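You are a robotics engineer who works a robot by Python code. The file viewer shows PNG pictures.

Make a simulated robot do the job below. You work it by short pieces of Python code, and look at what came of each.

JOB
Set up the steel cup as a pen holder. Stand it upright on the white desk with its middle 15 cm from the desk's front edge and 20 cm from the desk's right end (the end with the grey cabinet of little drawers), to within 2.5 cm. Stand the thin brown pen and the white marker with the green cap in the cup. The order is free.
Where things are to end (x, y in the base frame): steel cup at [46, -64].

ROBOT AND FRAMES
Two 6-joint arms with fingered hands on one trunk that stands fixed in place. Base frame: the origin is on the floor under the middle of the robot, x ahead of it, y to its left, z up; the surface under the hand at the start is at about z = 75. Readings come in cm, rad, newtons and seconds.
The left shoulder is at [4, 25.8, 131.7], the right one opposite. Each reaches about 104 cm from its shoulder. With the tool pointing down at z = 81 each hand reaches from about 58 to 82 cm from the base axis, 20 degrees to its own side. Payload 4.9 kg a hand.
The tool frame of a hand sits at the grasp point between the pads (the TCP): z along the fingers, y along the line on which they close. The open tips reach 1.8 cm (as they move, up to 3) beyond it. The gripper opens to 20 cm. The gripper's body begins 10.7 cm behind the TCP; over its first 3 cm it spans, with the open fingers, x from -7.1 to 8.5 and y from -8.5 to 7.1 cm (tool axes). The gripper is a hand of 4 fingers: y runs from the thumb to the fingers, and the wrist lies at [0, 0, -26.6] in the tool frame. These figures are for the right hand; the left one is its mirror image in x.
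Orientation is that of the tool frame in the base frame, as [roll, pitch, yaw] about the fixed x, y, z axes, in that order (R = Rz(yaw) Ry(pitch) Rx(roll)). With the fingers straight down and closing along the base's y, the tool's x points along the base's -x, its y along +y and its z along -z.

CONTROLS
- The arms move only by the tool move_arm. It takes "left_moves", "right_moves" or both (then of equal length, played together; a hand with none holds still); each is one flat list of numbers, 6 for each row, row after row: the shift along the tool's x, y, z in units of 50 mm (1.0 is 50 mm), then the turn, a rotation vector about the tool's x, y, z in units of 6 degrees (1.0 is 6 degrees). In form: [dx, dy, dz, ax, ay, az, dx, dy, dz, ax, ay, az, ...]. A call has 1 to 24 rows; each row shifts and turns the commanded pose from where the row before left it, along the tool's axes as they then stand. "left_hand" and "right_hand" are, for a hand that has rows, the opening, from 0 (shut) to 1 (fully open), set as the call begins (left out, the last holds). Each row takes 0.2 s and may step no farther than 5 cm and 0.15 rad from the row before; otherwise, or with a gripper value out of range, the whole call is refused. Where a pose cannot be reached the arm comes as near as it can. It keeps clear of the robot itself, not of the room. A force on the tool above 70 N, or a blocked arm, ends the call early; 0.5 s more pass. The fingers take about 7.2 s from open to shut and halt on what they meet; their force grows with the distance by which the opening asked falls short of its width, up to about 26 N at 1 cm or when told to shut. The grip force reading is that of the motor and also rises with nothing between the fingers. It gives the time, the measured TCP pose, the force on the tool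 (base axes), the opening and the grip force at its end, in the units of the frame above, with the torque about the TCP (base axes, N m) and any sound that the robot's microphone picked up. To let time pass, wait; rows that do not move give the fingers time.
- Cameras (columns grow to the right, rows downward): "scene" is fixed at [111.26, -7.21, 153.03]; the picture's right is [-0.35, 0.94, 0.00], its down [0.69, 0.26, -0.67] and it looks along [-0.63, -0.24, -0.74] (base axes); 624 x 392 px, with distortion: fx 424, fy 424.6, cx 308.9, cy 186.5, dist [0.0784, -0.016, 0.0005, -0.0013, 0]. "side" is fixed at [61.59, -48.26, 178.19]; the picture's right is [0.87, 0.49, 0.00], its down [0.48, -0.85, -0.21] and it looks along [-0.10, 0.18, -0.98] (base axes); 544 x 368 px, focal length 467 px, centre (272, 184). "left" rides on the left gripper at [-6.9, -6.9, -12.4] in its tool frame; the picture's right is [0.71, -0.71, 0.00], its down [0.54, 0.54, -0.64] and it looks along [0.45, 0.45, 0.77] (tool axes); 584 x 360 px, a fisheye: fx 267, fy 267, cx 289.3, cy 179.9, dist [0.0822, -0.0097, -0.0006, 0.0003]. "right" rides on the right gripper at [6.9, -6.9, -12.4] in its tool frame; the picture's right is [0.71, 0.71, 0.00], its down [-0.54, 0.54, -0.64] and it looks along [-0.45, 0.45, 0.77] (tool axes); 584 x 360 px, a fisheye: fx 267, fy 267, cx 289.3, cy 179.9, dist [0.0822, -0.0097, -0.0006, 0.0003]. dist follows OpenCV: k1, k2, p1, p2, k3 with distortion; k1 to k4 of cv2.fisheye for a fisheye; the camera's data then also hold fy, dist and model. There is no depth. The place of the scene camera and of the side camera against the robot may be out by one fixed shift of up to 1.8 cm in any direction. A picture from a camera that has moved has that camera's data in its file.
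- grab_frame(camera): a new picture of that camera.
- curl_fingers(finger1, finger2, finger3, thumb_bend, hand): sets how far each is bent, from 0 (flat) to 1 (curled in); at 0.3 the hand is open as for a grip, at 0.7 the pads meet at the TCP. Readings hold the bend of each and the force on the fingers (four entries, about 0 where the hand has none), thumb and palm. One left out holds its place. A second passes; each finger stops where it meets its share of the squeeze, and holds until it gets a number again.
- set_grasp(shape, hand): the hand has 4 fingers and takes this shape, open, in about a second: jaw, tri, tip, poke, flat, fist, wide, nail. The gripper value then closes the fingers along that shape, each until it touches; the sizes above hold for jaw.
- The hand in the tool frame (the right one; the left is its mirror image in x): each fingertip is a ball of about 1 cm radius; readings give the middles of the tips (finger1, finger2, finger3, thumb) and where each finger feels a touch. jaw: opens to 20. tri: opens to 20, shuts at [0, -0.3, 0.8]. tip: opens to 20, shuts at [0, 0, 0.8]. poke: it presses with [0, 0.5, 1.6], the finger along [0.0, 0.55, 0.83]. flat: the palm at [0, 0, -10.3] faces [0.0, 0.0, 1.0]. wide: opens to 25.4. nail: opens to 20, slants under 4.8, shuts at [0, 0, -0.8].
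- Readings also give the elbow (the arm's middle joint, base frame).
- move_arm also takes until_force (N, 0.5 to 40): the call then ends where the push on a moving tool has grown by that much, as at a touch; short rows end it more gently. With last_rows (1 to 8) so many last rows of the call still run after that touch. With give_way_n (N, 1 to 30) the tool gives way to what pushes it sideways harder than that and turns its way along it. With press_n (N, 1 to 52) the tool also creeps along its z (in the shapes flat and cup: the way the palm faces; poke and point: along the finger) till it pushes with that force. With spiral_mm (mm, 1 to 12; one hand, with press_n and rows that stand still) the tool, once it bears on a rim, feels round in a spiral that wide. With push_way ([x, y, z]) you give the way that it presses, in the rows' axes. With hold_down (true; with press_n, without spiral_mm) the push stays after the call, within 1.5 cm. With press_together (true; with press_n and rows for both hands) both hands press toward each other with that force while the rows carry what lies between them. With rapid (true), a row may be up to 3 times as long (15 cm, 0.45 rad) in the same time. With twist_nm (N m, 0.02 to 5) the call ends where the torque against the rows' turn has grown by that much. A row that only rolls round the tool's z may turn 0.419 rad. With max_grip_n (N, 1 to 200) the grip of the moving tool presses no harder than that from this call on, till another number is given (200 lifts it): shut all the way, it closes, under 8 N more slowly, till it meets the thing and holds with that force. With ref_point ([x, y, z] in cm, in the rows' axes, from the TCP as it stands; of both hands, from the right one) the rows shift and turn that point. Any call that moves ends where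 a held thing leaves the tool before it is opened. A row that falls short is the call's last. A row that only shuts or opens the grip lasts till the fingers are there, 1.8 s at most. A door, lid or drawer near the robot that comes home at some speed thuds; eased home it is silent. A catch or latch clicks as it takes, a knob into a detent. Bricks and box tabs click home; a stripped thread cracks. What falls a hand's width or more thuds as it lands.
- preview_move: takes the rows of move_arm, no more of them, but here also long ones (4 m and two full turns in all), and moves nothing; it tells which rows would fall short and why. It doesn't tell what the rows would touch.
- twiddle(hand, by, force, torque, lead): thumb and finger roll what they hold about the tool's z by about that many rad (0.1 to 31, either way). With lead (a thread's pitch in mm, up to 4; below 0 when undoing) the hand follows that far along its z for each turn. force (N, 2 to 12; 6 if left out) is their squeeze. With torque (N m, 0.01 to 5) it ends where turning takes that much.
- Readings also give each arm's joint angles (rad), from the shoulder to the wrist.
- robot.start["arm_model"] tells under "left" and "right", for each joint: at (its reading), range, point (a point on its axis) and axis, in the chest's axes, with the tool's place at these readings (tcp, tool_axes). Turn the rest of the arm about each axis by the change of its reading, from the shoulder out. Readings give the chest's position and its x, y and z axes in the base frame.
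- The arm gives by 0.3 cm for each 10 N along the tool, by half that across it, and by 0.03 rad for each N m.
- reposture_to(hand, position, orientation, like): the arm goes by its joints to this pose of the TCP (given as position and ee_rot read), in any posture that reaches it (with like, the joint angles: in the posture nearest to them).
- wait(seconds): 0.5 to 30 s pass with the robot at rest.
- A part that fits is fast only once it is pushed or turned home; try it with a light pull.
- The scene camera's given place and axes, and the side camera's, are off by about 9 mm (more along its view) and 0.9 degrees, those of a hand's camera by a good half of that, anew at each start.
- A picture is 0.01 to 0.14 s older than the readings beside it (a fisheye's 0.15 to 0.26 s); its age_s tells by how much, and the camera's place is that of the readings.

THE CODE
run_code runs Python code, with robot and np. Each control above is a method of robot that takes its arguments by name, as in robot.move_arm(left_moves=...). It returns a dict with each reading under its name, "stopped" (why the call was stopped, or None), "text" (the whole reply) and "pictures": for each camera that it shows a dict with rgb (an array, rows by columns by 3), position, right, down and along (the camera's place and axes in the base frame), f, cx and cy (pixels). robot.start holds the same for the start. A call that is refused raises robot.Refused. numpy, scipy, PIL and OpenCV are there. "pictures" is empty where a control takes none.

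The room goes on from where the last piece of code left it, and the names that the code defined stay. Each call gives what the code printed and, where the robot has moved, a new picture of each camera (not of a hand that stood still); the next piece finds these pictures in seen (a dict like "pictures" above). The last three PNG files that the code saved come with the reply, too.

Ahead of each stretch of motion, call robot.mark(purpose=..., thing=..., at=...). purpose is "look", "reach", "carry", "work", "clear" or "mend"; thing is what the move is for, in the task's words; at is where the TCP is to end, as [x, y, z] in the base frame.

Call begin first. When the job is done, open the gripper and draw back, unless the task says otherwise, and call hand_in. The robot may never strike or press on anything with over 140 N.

Request:
begin()

```text
The code runs in /workdir/runs/start0.
time: 0.0
left_position: [73.8, -4.0, 116.54]
left_ee_rot: [-3.14, -0.003, 2.594]
left_contact_force: [0.9, -0.1, -0.2]
left_wrist_torque: [-0.03, 0.02, 0.02]
left_width: 19.98
left_grasp_force: 0.1
left_shape: jaw
left_bend: [0.3, 0.3, 0.3, 0.3]
left_finger forces: [0.0, 0.0, 0.0, 0.0, 0.1, 0.0]
left_fingertips: [[-11.0, -0.06, 0.81], [0.02, 10.98, 0.89], [11.01, -0.02, 0.85], [-0.03, -10.94, 0.8]]
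left_joint angles: [1.489, -0.41, 0.0, 0.435, 0.958, -2.508, 2.412]
left_elbow: [38.59, 10.91, 132.25]
right_position: [47.88, -54.48, 106.5]
right_ee_rot: [-3.14, -0.001, 2.595]
right_contact_force: [0.6, 0.1, 0.5]
right_wrist_torque: [0.01, 0.01, 0.0]
right_width: 19.97
right_grasp_force: 0.0
right_shape: jaw
right_bend: [0.3, 0.3, 0.3, 0.3]
right_finger forces: [0.1, 0.0, 0.1, 0.1, 0.0, 0.0]
right_fingertips: [[10.97, 0.04, 0.79], [0.06, 10.87, 0.86], [-10.9, -0.09, 0.86], [0.05, -11.0, 0.76]]
right_joint angles: [0.271, 1.223, 0.0, 1.824, 2.269, -2.478, 0.197]
right_elbow: [10.52, -60.61, 120.48]
chest position: [0.01, -0.08, 131.66]
chest axes: [[1.0, 0.0, 0.0], [0.0, 1.0, 0.0], [0.0, 0.0, 1.0]]
at 0 s; pictures: scene, right, left, side
```

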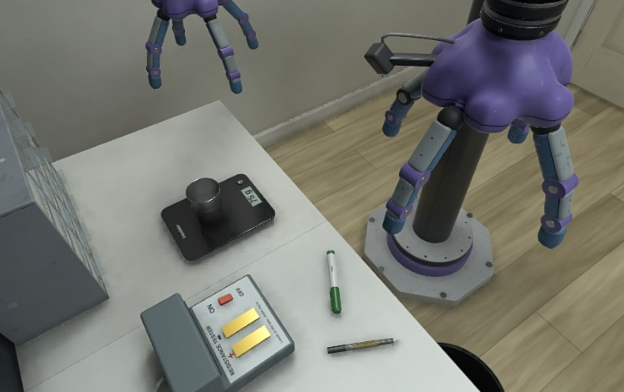

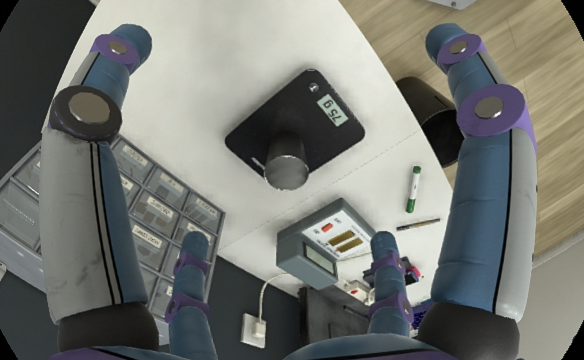

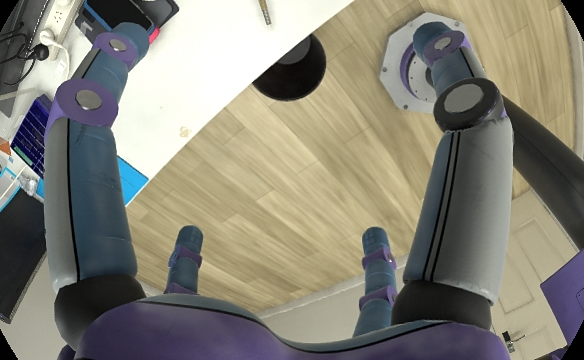

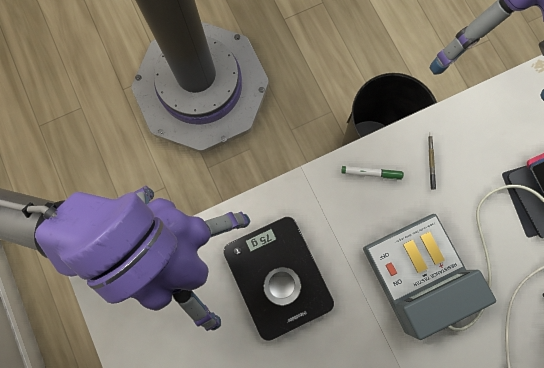

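```python
import numpy as np, cv2
from PIL import Image
from scipy.spatial.transform import Rotation as Rot
S=robot.start
print(S.keys())
P=S['pictures']
for k,v in P.items():
    print(k,{a:b for a,b in v.items() if a!='rgb'})
def crop(p,box,s,name):
    im=Image.fromarray(p['rgb']).crop(box)
    im=im.resize((im.width*s,im.height*s),Image.BICUBIC); im.save(name)
crop(P['scene'],(140,150,420,380),4,'a.png')
crop(P['side'],(200,110,470,350),4,'b.png')
crop(P['right'],(200,50,460,260),4,'c.png')
print(S['arm_model'])
```

```text
dict_keys(['stopped', 'text', 'time', 'left_position', 'left_ee_rot', 'left_contact_force', 'left_wrist_torque', 'left_width', 'left_grasp_force', 'left_shape', 'left_bend', 'left_finger forces', 'left_fingertips', 'left_joint angles', 'left_elbow', 'right_position', 'right_ee_rot', 'right_contact_force', 'right_wrist_torque', 'right_width', 'right_grasp_force', 'right_shape', 'right_bend', 'right_finger forces', 'right_fingertips', 'right_joint angles', 'right_elbow', 'chest position', 'chest axes', 'pictures', 'arm_model'])
scene {'position': array([111.26,  -7.21, 153.03]), 'right': array([-0.3545,  0.935 ,  0.    ]), 'down': array([ 0.6947,  0.2634, -0.6693]), 'along': array([-0.6258, -0.2373, -0.743 ]), 'f': 424.0, 'cx': 308.9, 'cy': 186.5, 'fy': 424.6, 'dist': array([ 0.0784, -0.016 ,  0.0005, -0.0013,  0.    ]), 'model': 'radial', 'age_s': 0.055}
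right {'position': array([ 38.25, -56.87, 118.91]), 'right': array([-0.2361,  0.9717, -0.0013]), 'down': array([0.7442, 0.1816, 0.6428]), 'along': array([ 0.6249,  0.1509, -0.7661]), 'f': 267.0, 'cx': 289.3, 'cy': 179.9, 'fy': 267.0, 'dist': array([ 0.0822, -0.0097, -0.0006,  0.0003]), 'model': 'fisheye', 'age_s': 0.196}
left {'position': array([ 76.19, -13.48, 129.01]), 'right': array([-0.9717, -0.2361,  0.0026]), 'down': array([-0.179 ,  0.744 ,  0.6438]), 'along': array([-0.1539,  0.6251, -0.7653]), 'f': 267.0, 'cx': 289.3, 'cy': 179.9, 'fy': 267.0, 'dist': array([ 0.0822, -0.0097, -0.0006,  0.0003]), 'model': 'fisheye', 'age_s': 0.171}
side {'position': array([ 61.59, -48.26, 178.19]), 'right': array([0.8738, 0.4863, 0.    ]), 'down': array([ 0.4756, -0.8546, -0.2086]), 'along': array([-0.1014,  0.1823, -0.978 ]), 'f': 466.9, 'cx': 272.0, 'cy': 184.0, 'age_s': 0.097}
{'left': {'at': [1.48929, -0.40998, 0.0, 0.43546, 0.95749, -2.50734, 2.41205], 'range': [[-1.15192, 2.96706], [-0.40143, 2.56563], [0.0, 0.0], [0.03491, 2.51327], [-2.86234, 2.86234], [-2.86234, 2.86234], [-3.00197, 3.00197]], 'point': [[4.0, 18.16, 0.0], [4.0, 25.81, 0.0], [14.23, 21.35, -0.84], [38.38, 10.94, 0.48], [50.39, 5.79, 1.9], [73.74, -3.99, 11.44], [73.73, -4.0, 5.94]], 'axis': [[0.0, -1.0, 0.0], [0.0815, 0.0, 0.9967], [0.0, 0.0, 0.0], [-0.3972, -0.9171, 0.0325], [-0.8632, 0.3614, -0.3526], [-0.8504, -0.1573, 0.502], [0.002, 0.0012, 1.0]], 'slides': [False, False, False, False, False, False, False], 'tcp': [73.69, -4.02, -15.13], 'tool_axes': [[-0.8545, 0.5194, 0.0011], [0.5194, 0.8545, -0.0021], [-0.002, -0.0012, -1.0]]}, 'right': {'at': [0.27035, 1.22382, 0.0, 1.82422, 2.26893, -2.47784, 0.19635], 'range': [[-1.15192, 2.96706], [-0.40143, 2.56563], [0.0, 0.0], [0.03491, 2.51327], [-2.86234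, 2.86234], [-2.86234, 2.86234], [-3.00197, 3.00197]], 'point': [[4.0, -18.17, 0.0], [4.0, -25.81, 0.0], [5.02, -36.34, -3.67], [10.55, -60.9, -11.36], [23.21, -60.88, -7.84], [47.83, -54.51, 1.38], [47.84, -54.51, -4.12]], 'axis': [[0.0, -1.0, 0.0], [-0.9637, 0.0, -0.267], [0.0, 0.0, 0.0], [-0.2511, -0.3401, 0.9062], [0.9101, 0.2358, 0.3407], [0.8136, -0.2967, -0.5001], [0.0002, 0.0001, -1.0]], 'slides': [False, False, False, False, False, False, False], 'tcp': [47.84, -54.51, -25.19], 'tool_axes': [[-0.8545, 0.5195, -0.0001], [0.5195, 0.8545, 0.0002], [0.0002, 0.0001, -1.0]]}}
at 0 s; pictures: a.png, b.png, c.png
```

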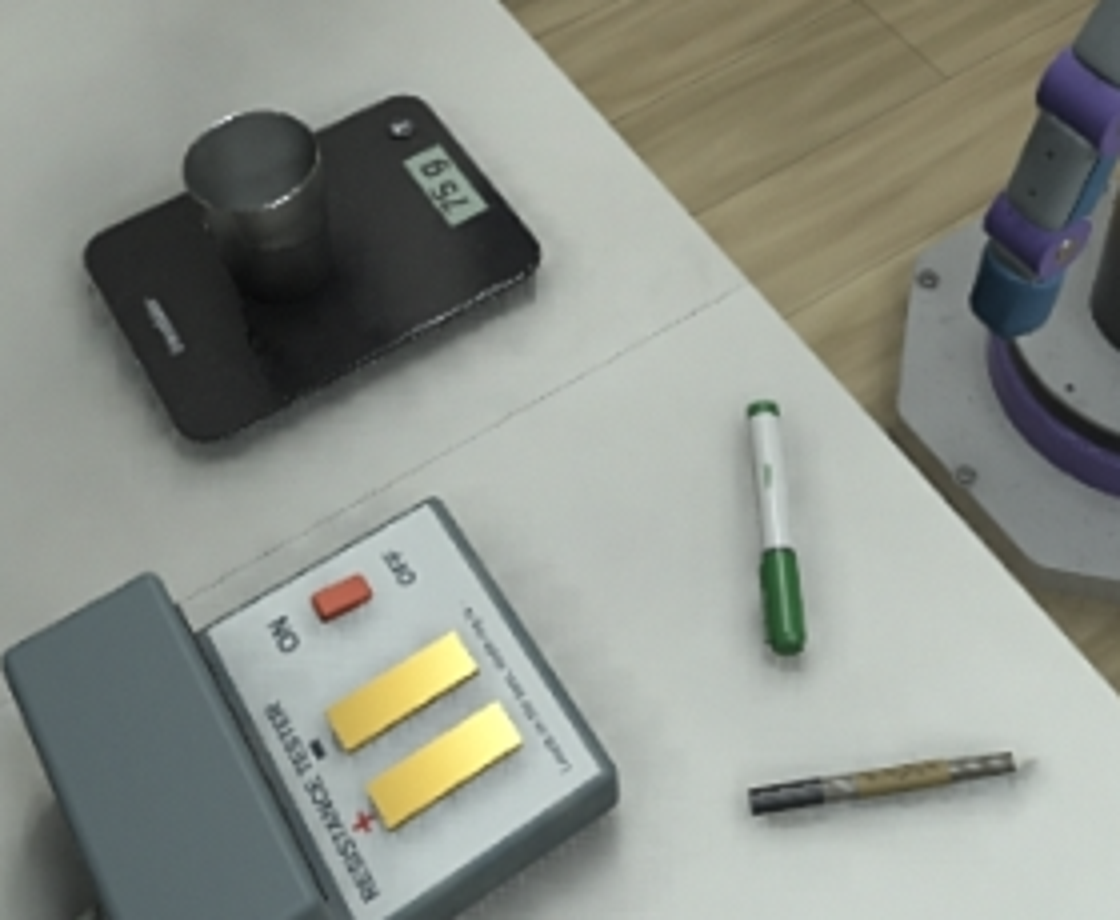

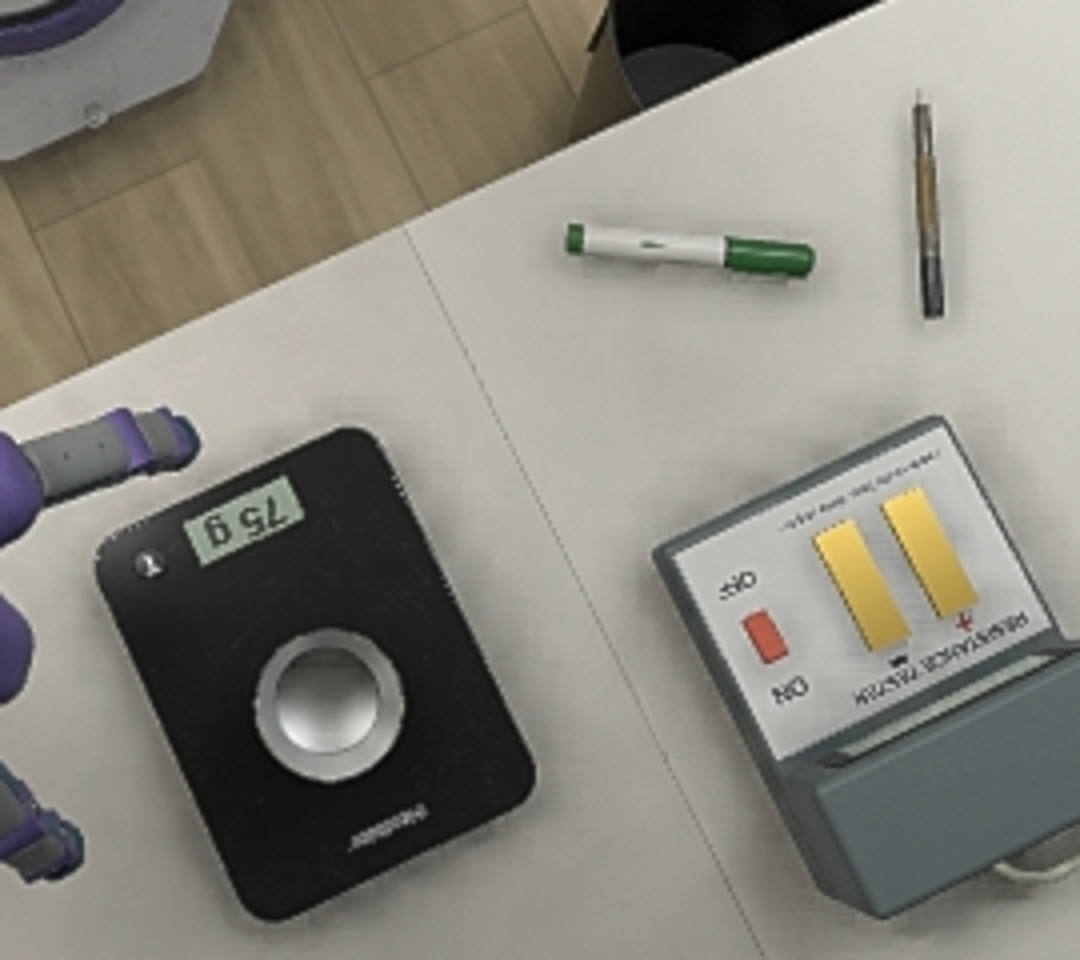

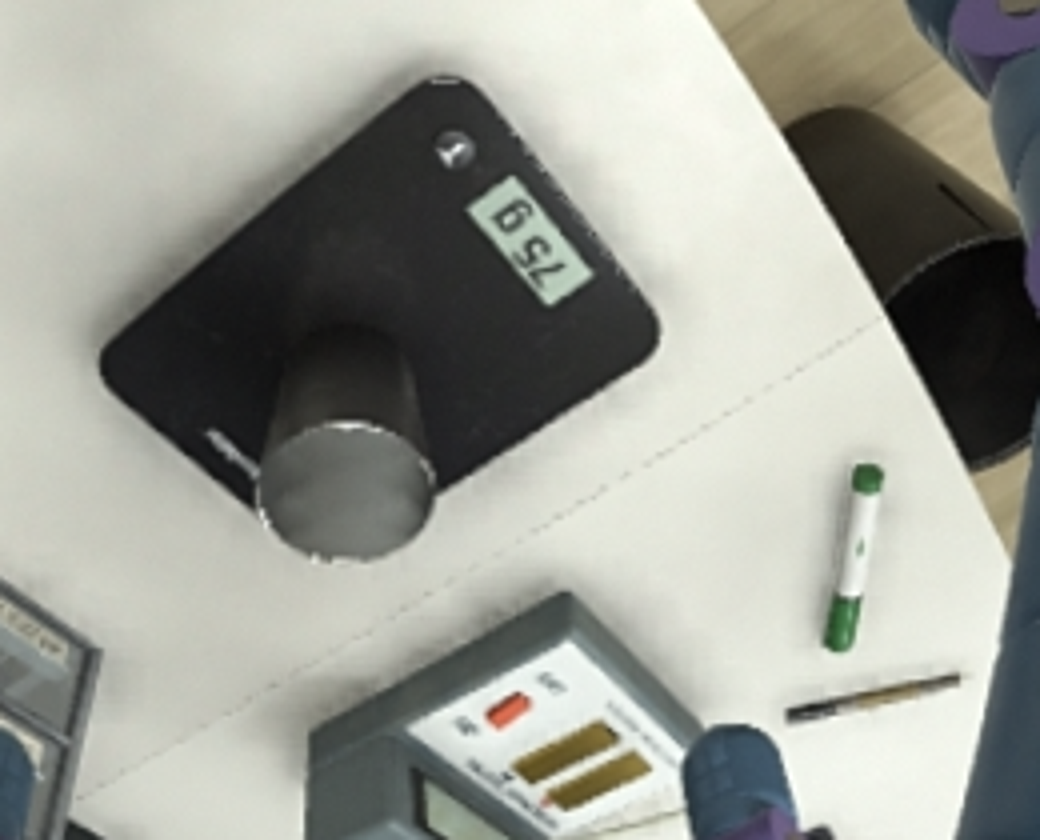

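```python
def ray(p,u,v):
    K=np.array([[p['f'],0,p['cx']],[0,p.get('fy',p['f']),p['cy']],[0,0,1.]])
    pt=np.array([[[u,v]]],float)
    m=p.get('model')
    if m=='fisheye': n=cv2.fisheye.undistortPoints(pt,K,np.array(p['dist'],float))[0,0]
    elif m=='radial': n=cv2.undistortPoints(pt,K,np.array(p['dist'],float))[0,0]
    else: n=np.array([(u-p['cx'])/p['f'],(v-p['cy'])/p['f']])
    d=n[0]*np.array(p['right'])+n[1]*np.array(p['down'])+np.array(p['along'])
    return np.array(p['position'],float),d/np.linalg.norm(d)
def proj(p,X):
    X=np.atleast_2d(np.array(X,float))-np.array(p['position'])
    C=np.stack([X@np.array(p['right']),X@np.array(p['down']),X@np.array(p['along'])],1)
    K=np.array([[p['f'],0,p['cx']],[0,p.get('fy',p['f']),p['cy']],[0,0,1.]])
    m=p.get('model')
    if m=='fisheye':
        r=np.hypot(C[:,0],C[:,1]);th=np.arctan2(r,C[:,2]);k=p['dist']
        td=th*(1+k[0]*th**2+k[1]*th**4+k[2]*th**6+k[3]*th**8)
        return np.stack([K[0,0]*td*C[:,0]/r+K[0,2],K[1,1]*td*C[:,1]/r+K[1,2]],1)
    d=np.array(p['dist'],float) if m=='radial' else np.zeros(5)
    return cv2.projectPoints(C.reshape(-1,1,3),np.zeros(3),np.zeros(3),K,d)[0][:,0]
def onz(p,u,v,z):
    o,d=ray(p,u,v);return o+d*(z-o[2])/d[2]
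def tri(obs):
    A=np.zeros((3,3));b=np.zeros(3);R=[]
    for p,u,v in obs:
        o,d=ray(p,u,v);M=np.eye(3)-np.outer(d,d);A+=M;b+=M@o;R.append((o,M))
    X=np.linalg.solve(A,b)
    return X,[round(float(np.linalg.norm(M@(X-o))),2) for o,M in R]
np.set_printoptions(precision=2,suppress=True)
def A_(x,y): return (P['scene'],140+(x+.5)/4-.5,150+(y+.5)/4-.5)
def B_(x,y): return (P['side'],200+(x+.5)/4-.5,110+(y+.5)/4-.5)
def C_(x,y): return (P['right'],200+(x+.5)/4-.5,50+(y+.5)/4-.5)
F={'rim':[A_(252,160),B_(329,705),C_(346,492)],
'mk_end':[A_(763,402),B_(565,238),C_(868,467)],
'mk_cap':[A_(788,655),B_(816,261),C_(838,650)],
'mk_mid':[A_(777,549),B_(726,253),C_(848,599)],
'pen_dark':[A_(751,802),B_(934,318),C_(786,716)],
'pen_light':[A_(1013,762),B_(921,103),C_(960,680)],
'btn':[A_(401,128),B_(149,565),C_(455,150)],
'red':[A_(342,594),B_(766,636),C_(508,710)],
'seam':[A_(745,285),B_(404,224),C_(888,317)],
'lcd1':[A_(438,146),B_(184,517),C_(513,176)],
'lcd2':[A_(487,209),B_(286,475),C_(595,273)],
'lcd3':[A_(454,226),B_(304,520),C_(551,305)],
'lcd4':[A_(405,160),B_(203,566),C_(468,210)],
}
for k,o in F.items():
    print(k,*tri(o),'|',[onz(*x,75.5)[:2] for x in o])
print('edge');
for x in [(P['scene'],219,100),(P['scene'],326,221),(P['scene'],470,383),(P['scene'],55,162),(P['side'],301,166),(P['side'],540,57),(P['side'],102,366),(P['side'],70,282)]:
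    print(onz(*x,75))
```

```text
rim [ 63.62 -49.39  85.82] [0.21, 1.69, 1.83] | [array([ 56.07, -55.77]), array([ 63.68, -47.65]), array([ 71.9 , -49.42])]
mk_end [ 62.93 -20.71  76.21] [0.74, 1.9, 2.02] | [array([ 61.62, -21.06]), array([ 62.9 , -18.53]), array([ 63.45, -22.56])]
mk_cap [ 75.91 -15.07  76.46] [0.6, 1.83, 1.97] | [array([ 74.8 , -15.31]), array([ 75.89, -12.82]), array([ 76.79, -16.57])]
mk_mid [ 71.26 -17.29  77.06] [0.68, 1.83, 2.07] | [array([ 69.66, -17.58]), array([ 71.25, -14.88]), array([ 72.63, -18.37])]
pen_dark [ 82.96 -14.66  75.98] [0.72, 1.82, 2.08] | [array([ 82.01, -14.71]), array([ 83.1 , -12.57]), array([ 83.36, -16.74])]
pen_light [77.07 -3.88 76.25] [0.72, 1.9, 2.01] | [array([75.97, -4.06]), array([77.11, -1.47]), array([77.62, -5.74])]
btn [ 51.96 -47.68  77.08] [0.17, 1.78, 1.83] | [array([ 50.51, -48.55]), array([ 51.5 , -45.89]), array([ 52.86, -49.2 ])]
red [ 81.76 -35.41  79.73] [0.49, 1.82, 2.06] | [array([ 79.53, -36.93]), array([ 82.59, -32.95]), array([ 86.57, -35.47])]
seam [ 54.8  -24.15  75.22] [0.6, 1.93, 1.72] | [array([ 54.48, -24.58]), array([ 54.54, -22.24]), array([ 54.93, -26.33])]
lcd1 [ 52.43 -44.82  77.  ] [0.21, 2.09, 2.01] | [array([ 51.05, -45.75]), array([ 51.87, -42.69]), array([ 53.36, -46.46])]
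lcd2 [ 55.96 -39.98  76.88] [0.34, 1.89, 1.85] | [array([ 54.57, -40.8 ]), array([ 55.64, -37.95]), array([ 56.84, -41.37])]
lcd3 [ 57.92 -41.41  76.95] [0.38, 1.66, 1.83] | [array([ 56.44, -42.06]), array([ 57.7 , -39.63]), array([ 58.93, -42.78])]
lcd4 [ 54.39 -46.31  77.13] [0.31, 1.76, 1.92] | [array([ 52.8 , -47.12]), array([ 54.1, -44.5]), array([ 55.38, -47.87])]
edge
[ 22.41 -69.81  75.  ]
[ 54.14 -24.65  75.  ]
[78.14  9.87 75.  ]
[ 60.55 -95.41  75.  ]
[ 54.63 -22.15  75.  ]
[91.92 29.46 75.  ]
[ 38.78 -80.2   75.  ]
[ 23.25 -69.21  75.  ]
at 0 s; pictures: none, as the robot has not moved
```

```python
def Rm(rpy): return Rot.from_euler('xyz',rpy).as_matrix()
def tips(r,h): return np.array(r[h+'_position'])+np.array(r[h+'_fingertips'])@Rm(r[h+'_ee_rot']).T
def show(p,pts,box,s,name,col=(255,0,0)):
    im=np.array(Image.fromarray(p['rgb']).crop(box).resize(((box[2]-box[0])*s,(box[3]-box[1])*s),Image.BICUBIC))
    if len(pts):
      for u,v in proj(p,pts):
        if abs(u)<5000 and abs(v)<5000:
            cv2.circle(im,(int(round((u-box[0]+.5)*s-.5)),int(round((v-box[1]+.5)*s-.5))),2,col,-1)
    Image.fromarray(im).save(name)
T=np.vstack([tips(S,'left'),tips(S,'right'),[[0,0,0]]])
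print(T)
show(P['scene'],T,(0,0,624,392),3,'a.png')
show(P['side'],T,(0,0,544,368),3,'b.png')
show(P['right'],T,(0,0,584,360),3,'c.png')
```

```text
[[ 83.16  -9.78 115.7 ]
 [ 79.5    5.39 115.63]
 [ 64.39   1.72 115.72]
 [ 68.13 -13.36 115.76]
 [ 38.53 -48.74 105.72]
 [ 53.48 -45.16 105.62]
 [ 57.14 -60.22 105.63]
 [ 42.12 -63.85 105.76]
 [  0.     0.     0.  ]]
at 0 s; pictures: a.png, b.png, c.png
```

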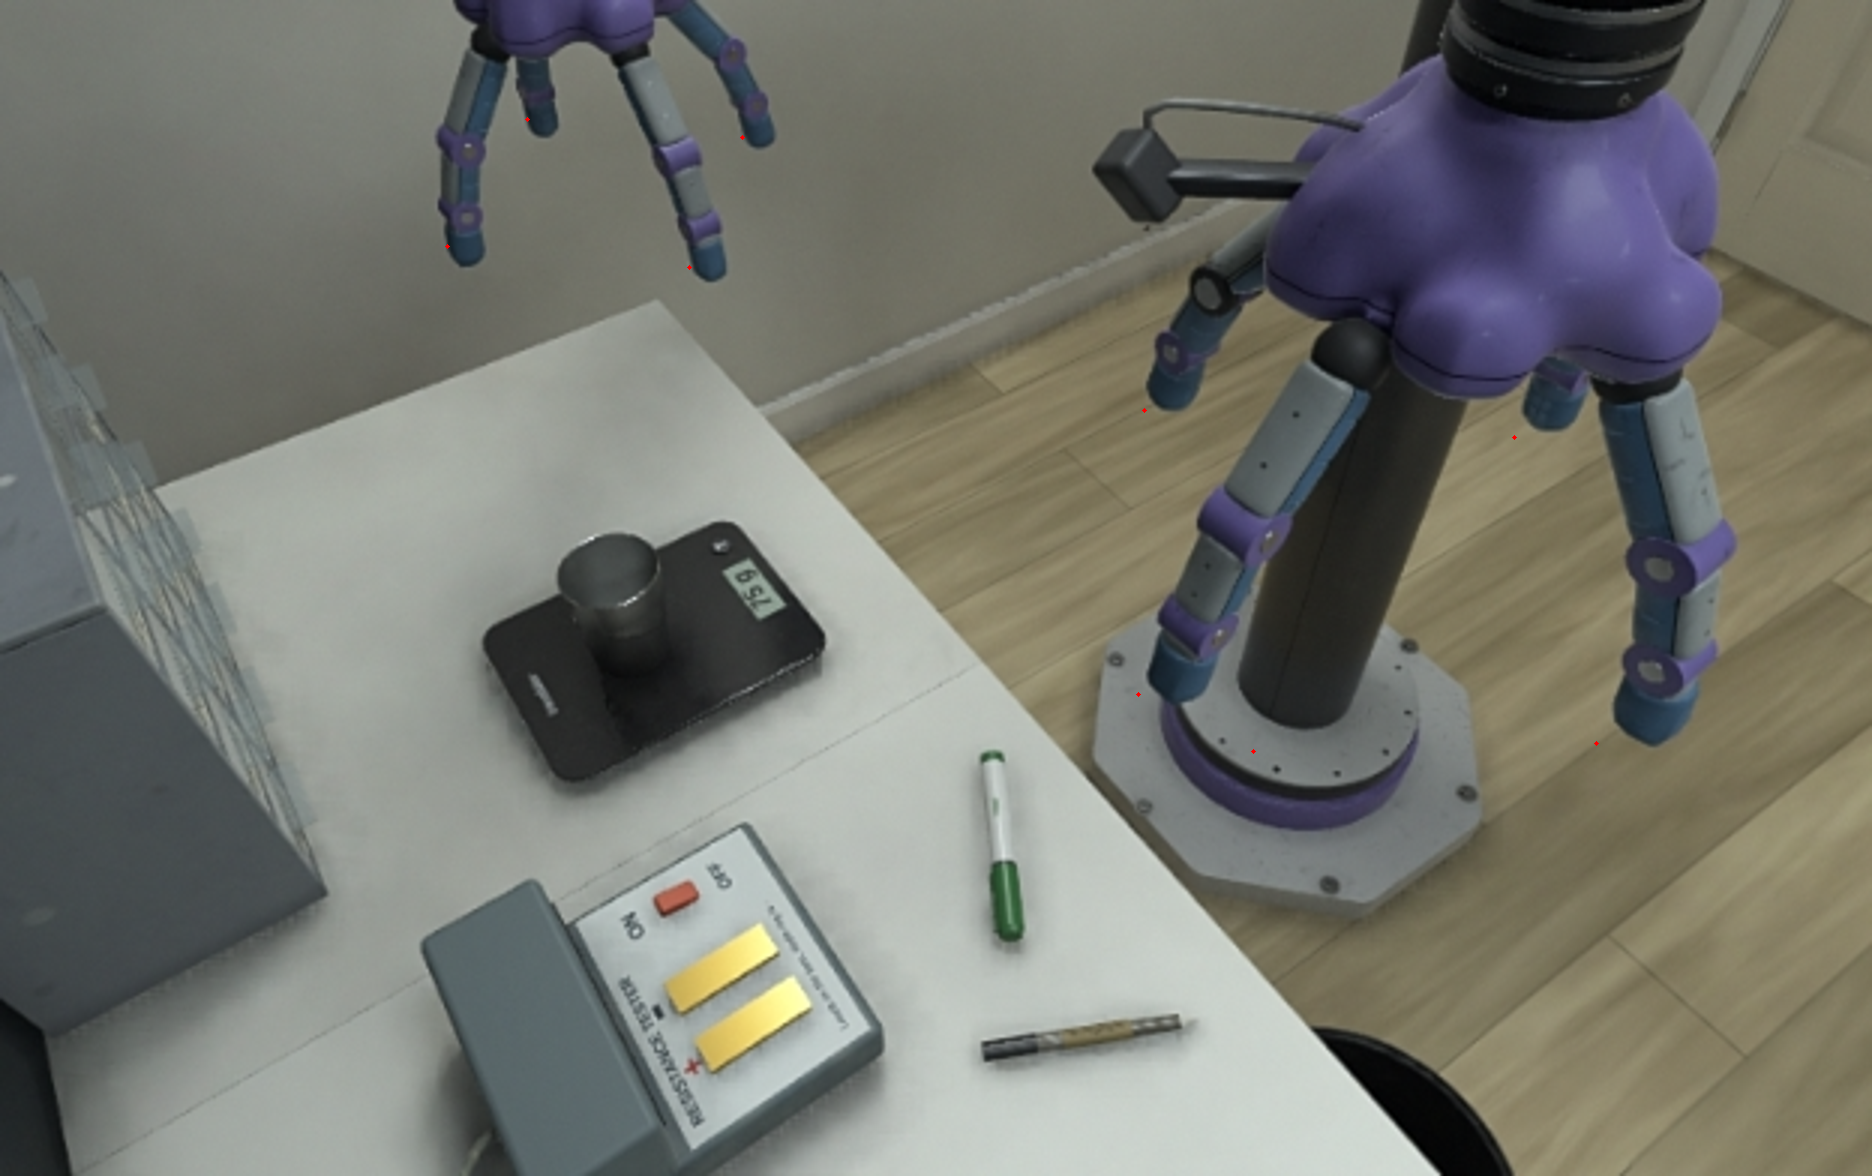

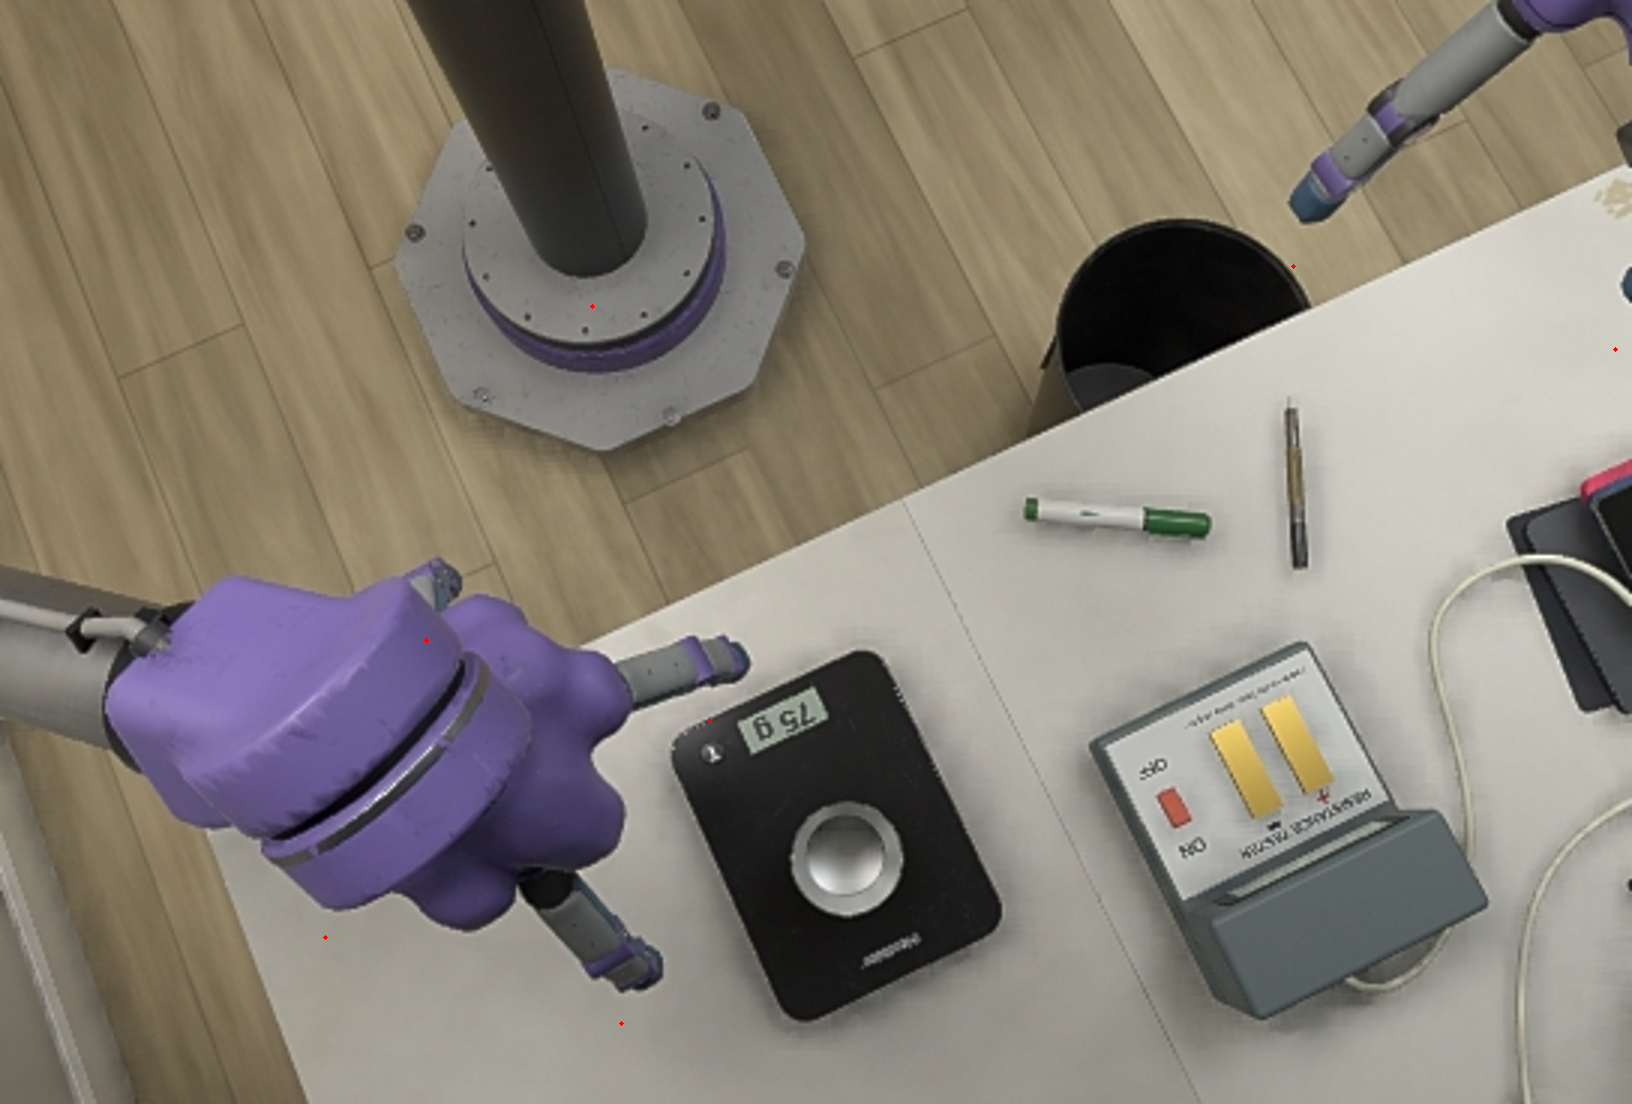

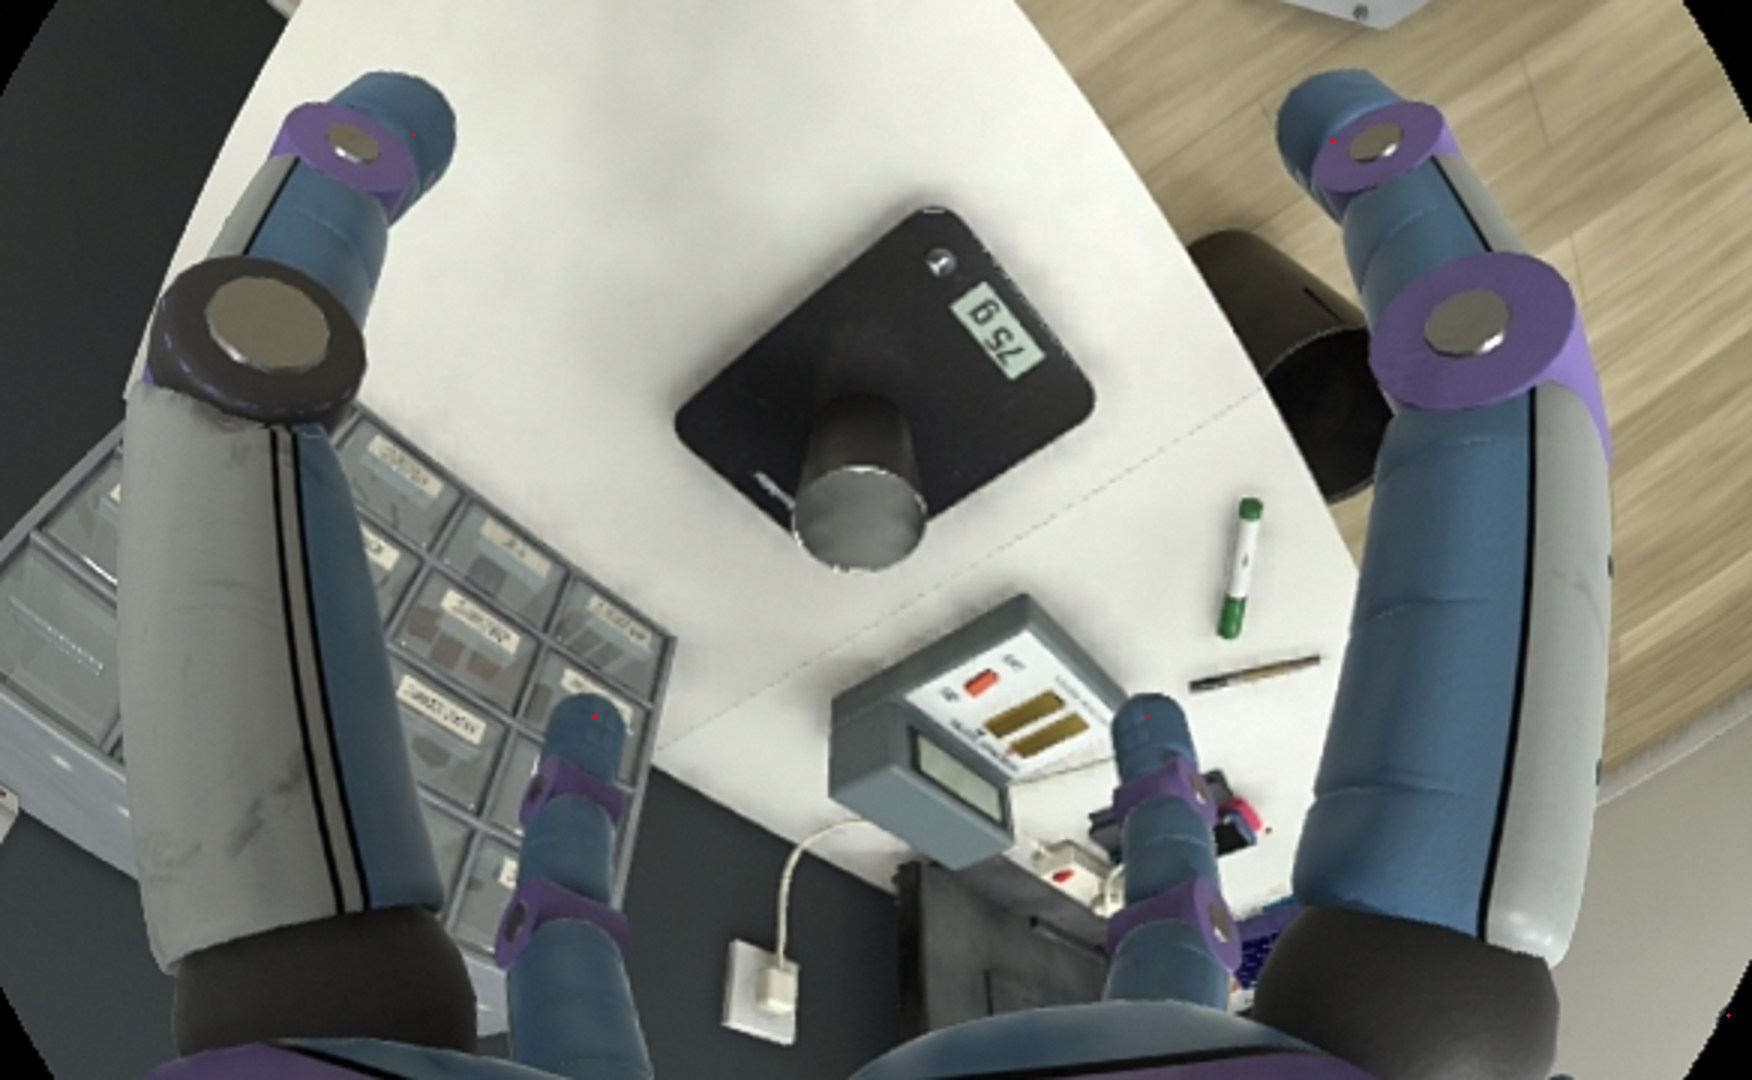

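```python
show(P['left'],T,(0,0,584,360),3,'a.png')
show(P['left'],T,(230,0,490,130),6,'b.png')
```

```text
at 0 s; pictures: a.png, b.png
```

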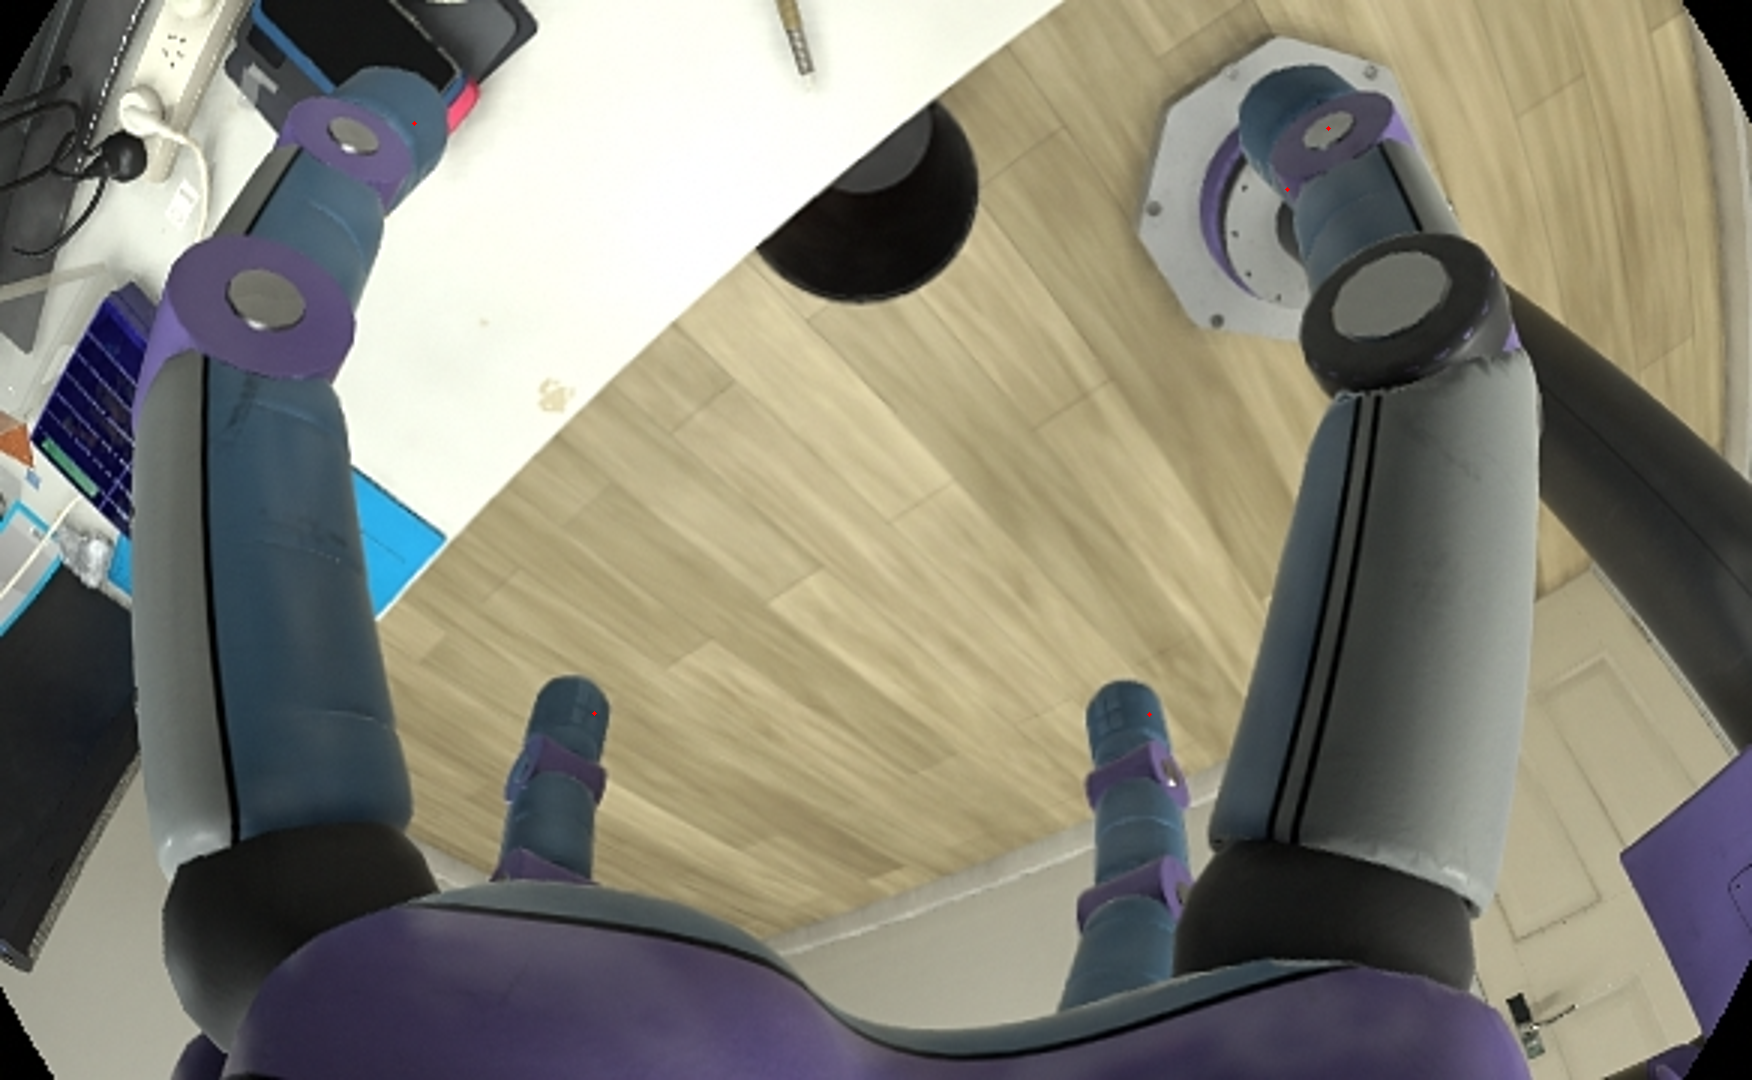

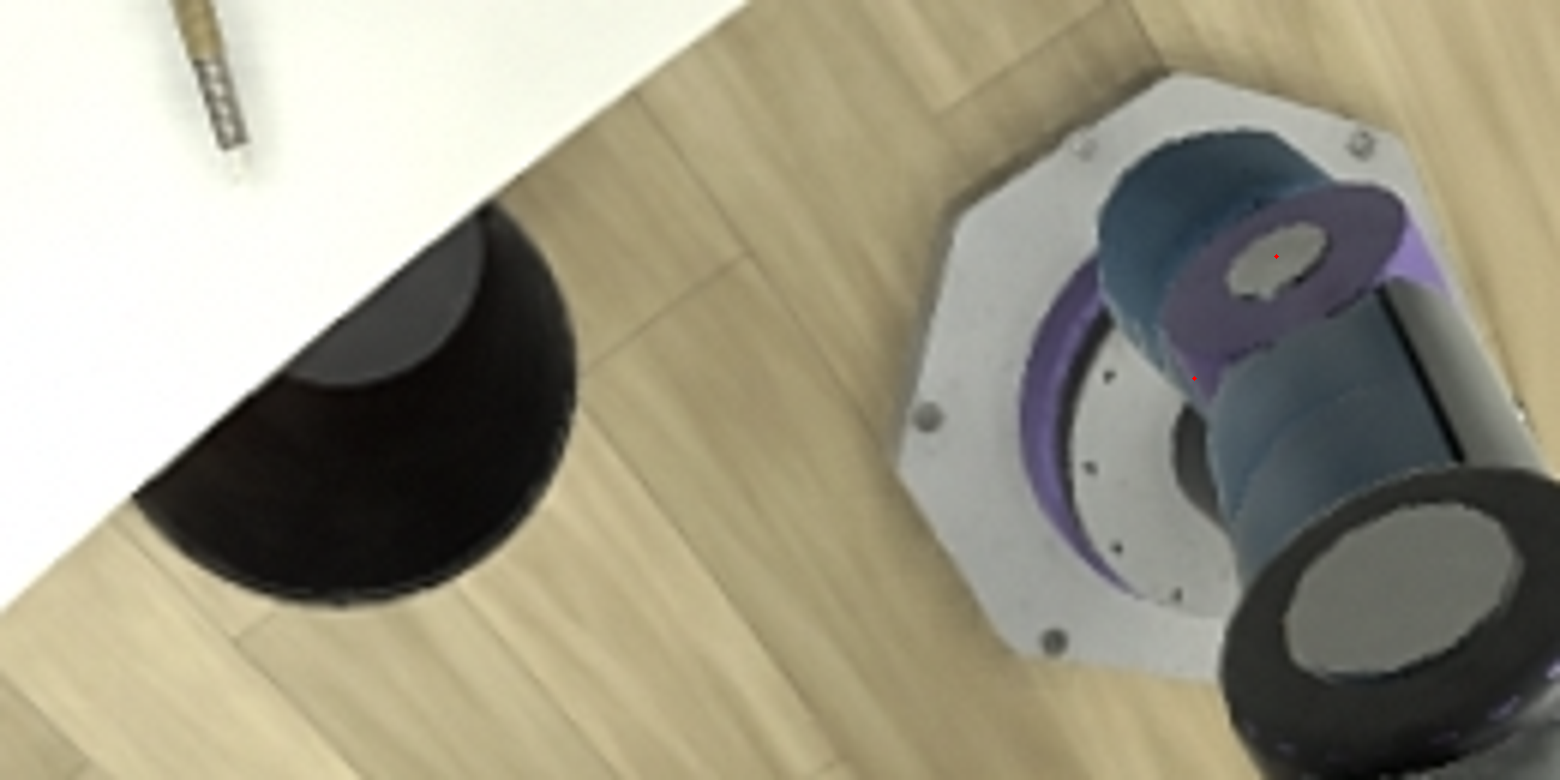

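```python
from scipy.optimize import least_squares
def px3(x,y): return ((x+.5)/3-.5,(y+.5)/3-.5)
for k in P: P[k]['name']=k
def corr(p,c):
    q=dict(p);M=np.array([p['right'],p['down'],p['along']],float).T
    q['position']=np.array(p['position'])+M@c[:3]
    M2=M@Rot.from_rotvec(c[3:]).as_matrix()
    q['right'],q['down'],q['along']=M2.T
    return q
known=[] # (pic,u,v,X,sigma)
for i,xy in zip(range(8),[(1177,676),(1652,714),(1552,406),(1172,386),(542,123),(760,132),(709,264),(466,250)]): known.append((P['scene'],*px3(*xy),T[i],1.3))
for i,xy in [(3,(1310,203)),(5,(732,661)),(6,(645,965))]: known.append((P['side'],*px3(*xy),T[i],1.5))
for i,xy,s in [(7,(400,125),3),(4,(1333,123),3),(5,(1150,726),1.5),(6,(590,726),1.5)]: known.append((P['right'],*px3(*xy),T[i],s))
for i,xy,s in [(0,(393,120),3),(3,(1295,117),3),(2,(1124,714),1.5),(1,(574,710),1.5)]: known.append((P['left'],*px3(*xy),T[i],s))
bolts=[]
for c,L in {'side':[(711,111),(785,269),(672,416),(484,396),(415,233)],'scene':[(1409,646),(1466,793),(1329,885),(1144,806),(1116,659)],'left':[(1370,72),(1233,74),(1153,208),(1217,320)],'right':[(1361,12)]}.items():
    for xy in L:
        X=onz(P[c],*px3(*xy),3);a=np.degrees(np.arctan2(X[1],X[0]));print(c,X,a,np.hypot(*X[:2]))
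        bolts.append((P[c],*px3(*xy),a))
F['pen_light'].append((P['left'],230+234.5/6-.5,147.5/6-.5))
F['stain']=[(P['side'],*px3(1615,198)),(P['left'],*px3(556,396))]
F['cabc']=[(P['scene'],*px3(326,893)),(P['right'],*px3(677,637))]
F['testc']=[(P['scene'],*px3(746,825)),(P['right'],*px3(1026,598)),(P['side'],*px3(1091,745))]
```

```text
side [ 0.59 31.48  3.  ] 88.923208357022 31.482658848289734
side [20.81 16.23  3.  ] 37.9529855818307 26.395234494286626
side [17.98 -8.83  3.  ] -26.146490186826057 20.029896642023996
side [ -4.93 -18.44   3.  ] -104.95217158894383 19.0887638713945
side [-25.19  -3.45   3.  ] -172.20453673801038 25.423140707536557
scene [-24.5   17.67   3.  ] 144.19712443374738 30.21176821226084
scene [-1.5 27.6  3. ] 93.10475271510963 27.637621611854144
scene [18.83 12.67  3.  ] 33.93827137075064 22.69761426343299
scene [ 16.11 -12.11   3.  ] -36.93254229296786 20.158690260765567
scene [ -6.66 -22.08   3.  ] -106.78505768944888 23.06725794668072
left [ -3.47 -23.51   3.  ] -98.39762444672994 23.766996735285996
left [ 18.78 -14.05   3.  ] -36.81047036923806 23.457248652811405
left [22.79 10.41  3.  ] 24.54931150687608 25.056883962041994
left [ 3.05 25.49  3.  ] 83.18296557569577 25.671922864656608
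right [21.74 10.4   3.  ] 25.574661245964872 24.101115839704683
at 0 s; pictures: none, as the robot has not moved
```

```python
names=['scene','side','right','left']
def solve(F,known,verbose=True):
    keys=list(F); X0=np.array([tri(F[k])[0] for k in keys])
    def res(x):
        C={n:x[6*i:6*i+6] for i,n in enumerate(names)};r=[]
        for n in names:
            sp,sr=((1.5,0.016) if n in('scene','side') else (0.4,0.007))
            r+=list(C[n][:3]/sp)+list(C[n][3:]/sr)
        for p,u,v,X,s in known: r+=list((proj(corr(p,C[p['name']]),X)[0]-[u,v])/s)
        rad,ph,z=x[24:27]
        for p,u,v,a in bolts:
            k=round((a-22.5)/60);an=np.radians(ph+60*k)
            r+=list((proj(corr(p,C[p['name']]),[rad*np.cos(an),rad*np.sin(an),z])[0]-[u,v])/0.5)
        r.append((z-3)/2)
        for i,k in enumerate(keys):
            for p,u,v in F[k]: r+=list((proj(corr(p,C[p['name']]),x[27+3*i:30+3*i])[0]-[u,v])/0.6)
        return np.array(r)
    s=least_squares(res,np.r_[np.zeros(24),24.7,22.5,3,X0.ravel()],loss='soft_l1',x_scale='jac')
    C={n:s.x[6*i:6*i+6] for i,n in enumerate(names)}
    if verbose:
        for n in names: print(n,C[n][:3],np.degrees(C[n][3:]))
        print(s.x[24:27],s.cost)
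        for k in keys: print(k,*tri([(corr(p,C[p['name']]),u,v) for p,u,v in F[k]]))
        print([ (p['name'],(proj(corr(p,C[p['name']]),X)[0]-[u,v]).round(1).tolist()) for p,u,v,X,_ in known])
    return C
CC=solve(F,known)
def cam(p,n): return corr(p,CC[n])
Q={n:cam(P[n],n) for n in names}
for x in [(Q['scene'],219,100),(Q['scene'],326,221),(Q['scene'],470,383),(Q['scene'],55,162),(Q['side'],301,166),(Q['side'],540,57),(Q['side'],102,366),(Q['side'],70,282)]:
    print(onz(*x,75))
```

```text
scene [-1.    0.46  0.19] [-0.04 -0.48  1.44]
side [-0.57  0.93  0.33] [-1.48 -0.41  0.26]
right [ 0.13 -0.26  0.23] [-0.23 -0.13  0.01]
left [ 2.88 -0.58 -6.88] [-1.56 -1.34 -1.22]
[24.56 22.79  4.11] 405.1133226561134
rim [ 63.89 -51.14  85.66] [0.05, 0.02, 0.03]
mk_end [ 63.35 -22.76  75.78] [0.11, 0.14, 0.13]
mk_cap [ 76.32 -17.19  75.95] [0.09, 0.1, 0.04]
mk_mid [ 71.67 -19.38  76.57] [0.07, 0.08, 0.14]
pen_dark [ 83.38 -16.8   75.48] [0.05, 0.05, 0.05]
pen_light [77.63 -6.82 75.85] [0.69, 0.72, 0.54, 1.77]
btn [ 52.31 -49.49  76.91] [0.07, 0.15, 0.1]
red [ 82.09 -37.39  79.49] [0.05, 0.09, 0.09]
seam [ 55.25 -26.18  74.9 ] [0.26, 0.14, 0.13]
lcd1 [ 52.79 -46.66  76.82] [0.15, 0.31, 0.17]
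lcd2 [ 56.33 -41.86  76.7 ] [0.1, 0.09, 0.02]
lcd3 [ 58.27 -43.3   76.78] [0.11, 0.17, 0.07]
lcd4 [ 54.74 -48.15  76.97] [0.12, 0.08, 0.06]
stain [ 75.22 -17.65 132.05] [0.07, 0.07]
cabc [ 87.45 -60.95  75.21] [0.05, 0.05]
testc [ 75.2  -36.15  77.15] [0.21, 0.25, 0.35]
[('scene', [1.2, -0.5]), ('scene', [-1.3, -0.3]), ('scene', [-0.5, 0.9]), ('scene', [1.1, 1.7]), ('scene', [71.4, 3.5]), ('scene', [-17.5, 44.0]), ('scene', [-80.9, -4.6]), ('scene', [25.0, -42.7]), ('side', [3.3, 0.1]), ('side', [-0.6, 1.9]), ('side', [-0.1, 0.8]), ('right', [-0.4, 5.1]), ('right', [1.1, 6.7]), ('right', [-1.0, -0.6]), ('right', [-0.3, -0.8]), ('left', [27.3, 45.4]), ('left', [-65.5, 45.9]), ('left', [-33.9, -13.5]), ('left', [8.6, -16.9])]
[ 22.72 -71.24  75.  ]
[ 55.57 -26.3   75.  ]
[80.05  7.55 75.  ]
[ 59.97 -98.4   75.  ]
[ 55.27 -26.14  75.  ]
[91.95 23.93 75.  ]
[ 39.12 -83.94  75.  ]
[ 23.73 -72.8   75.  ]
at 0 s; pictures: none, as the robot has not moved
```

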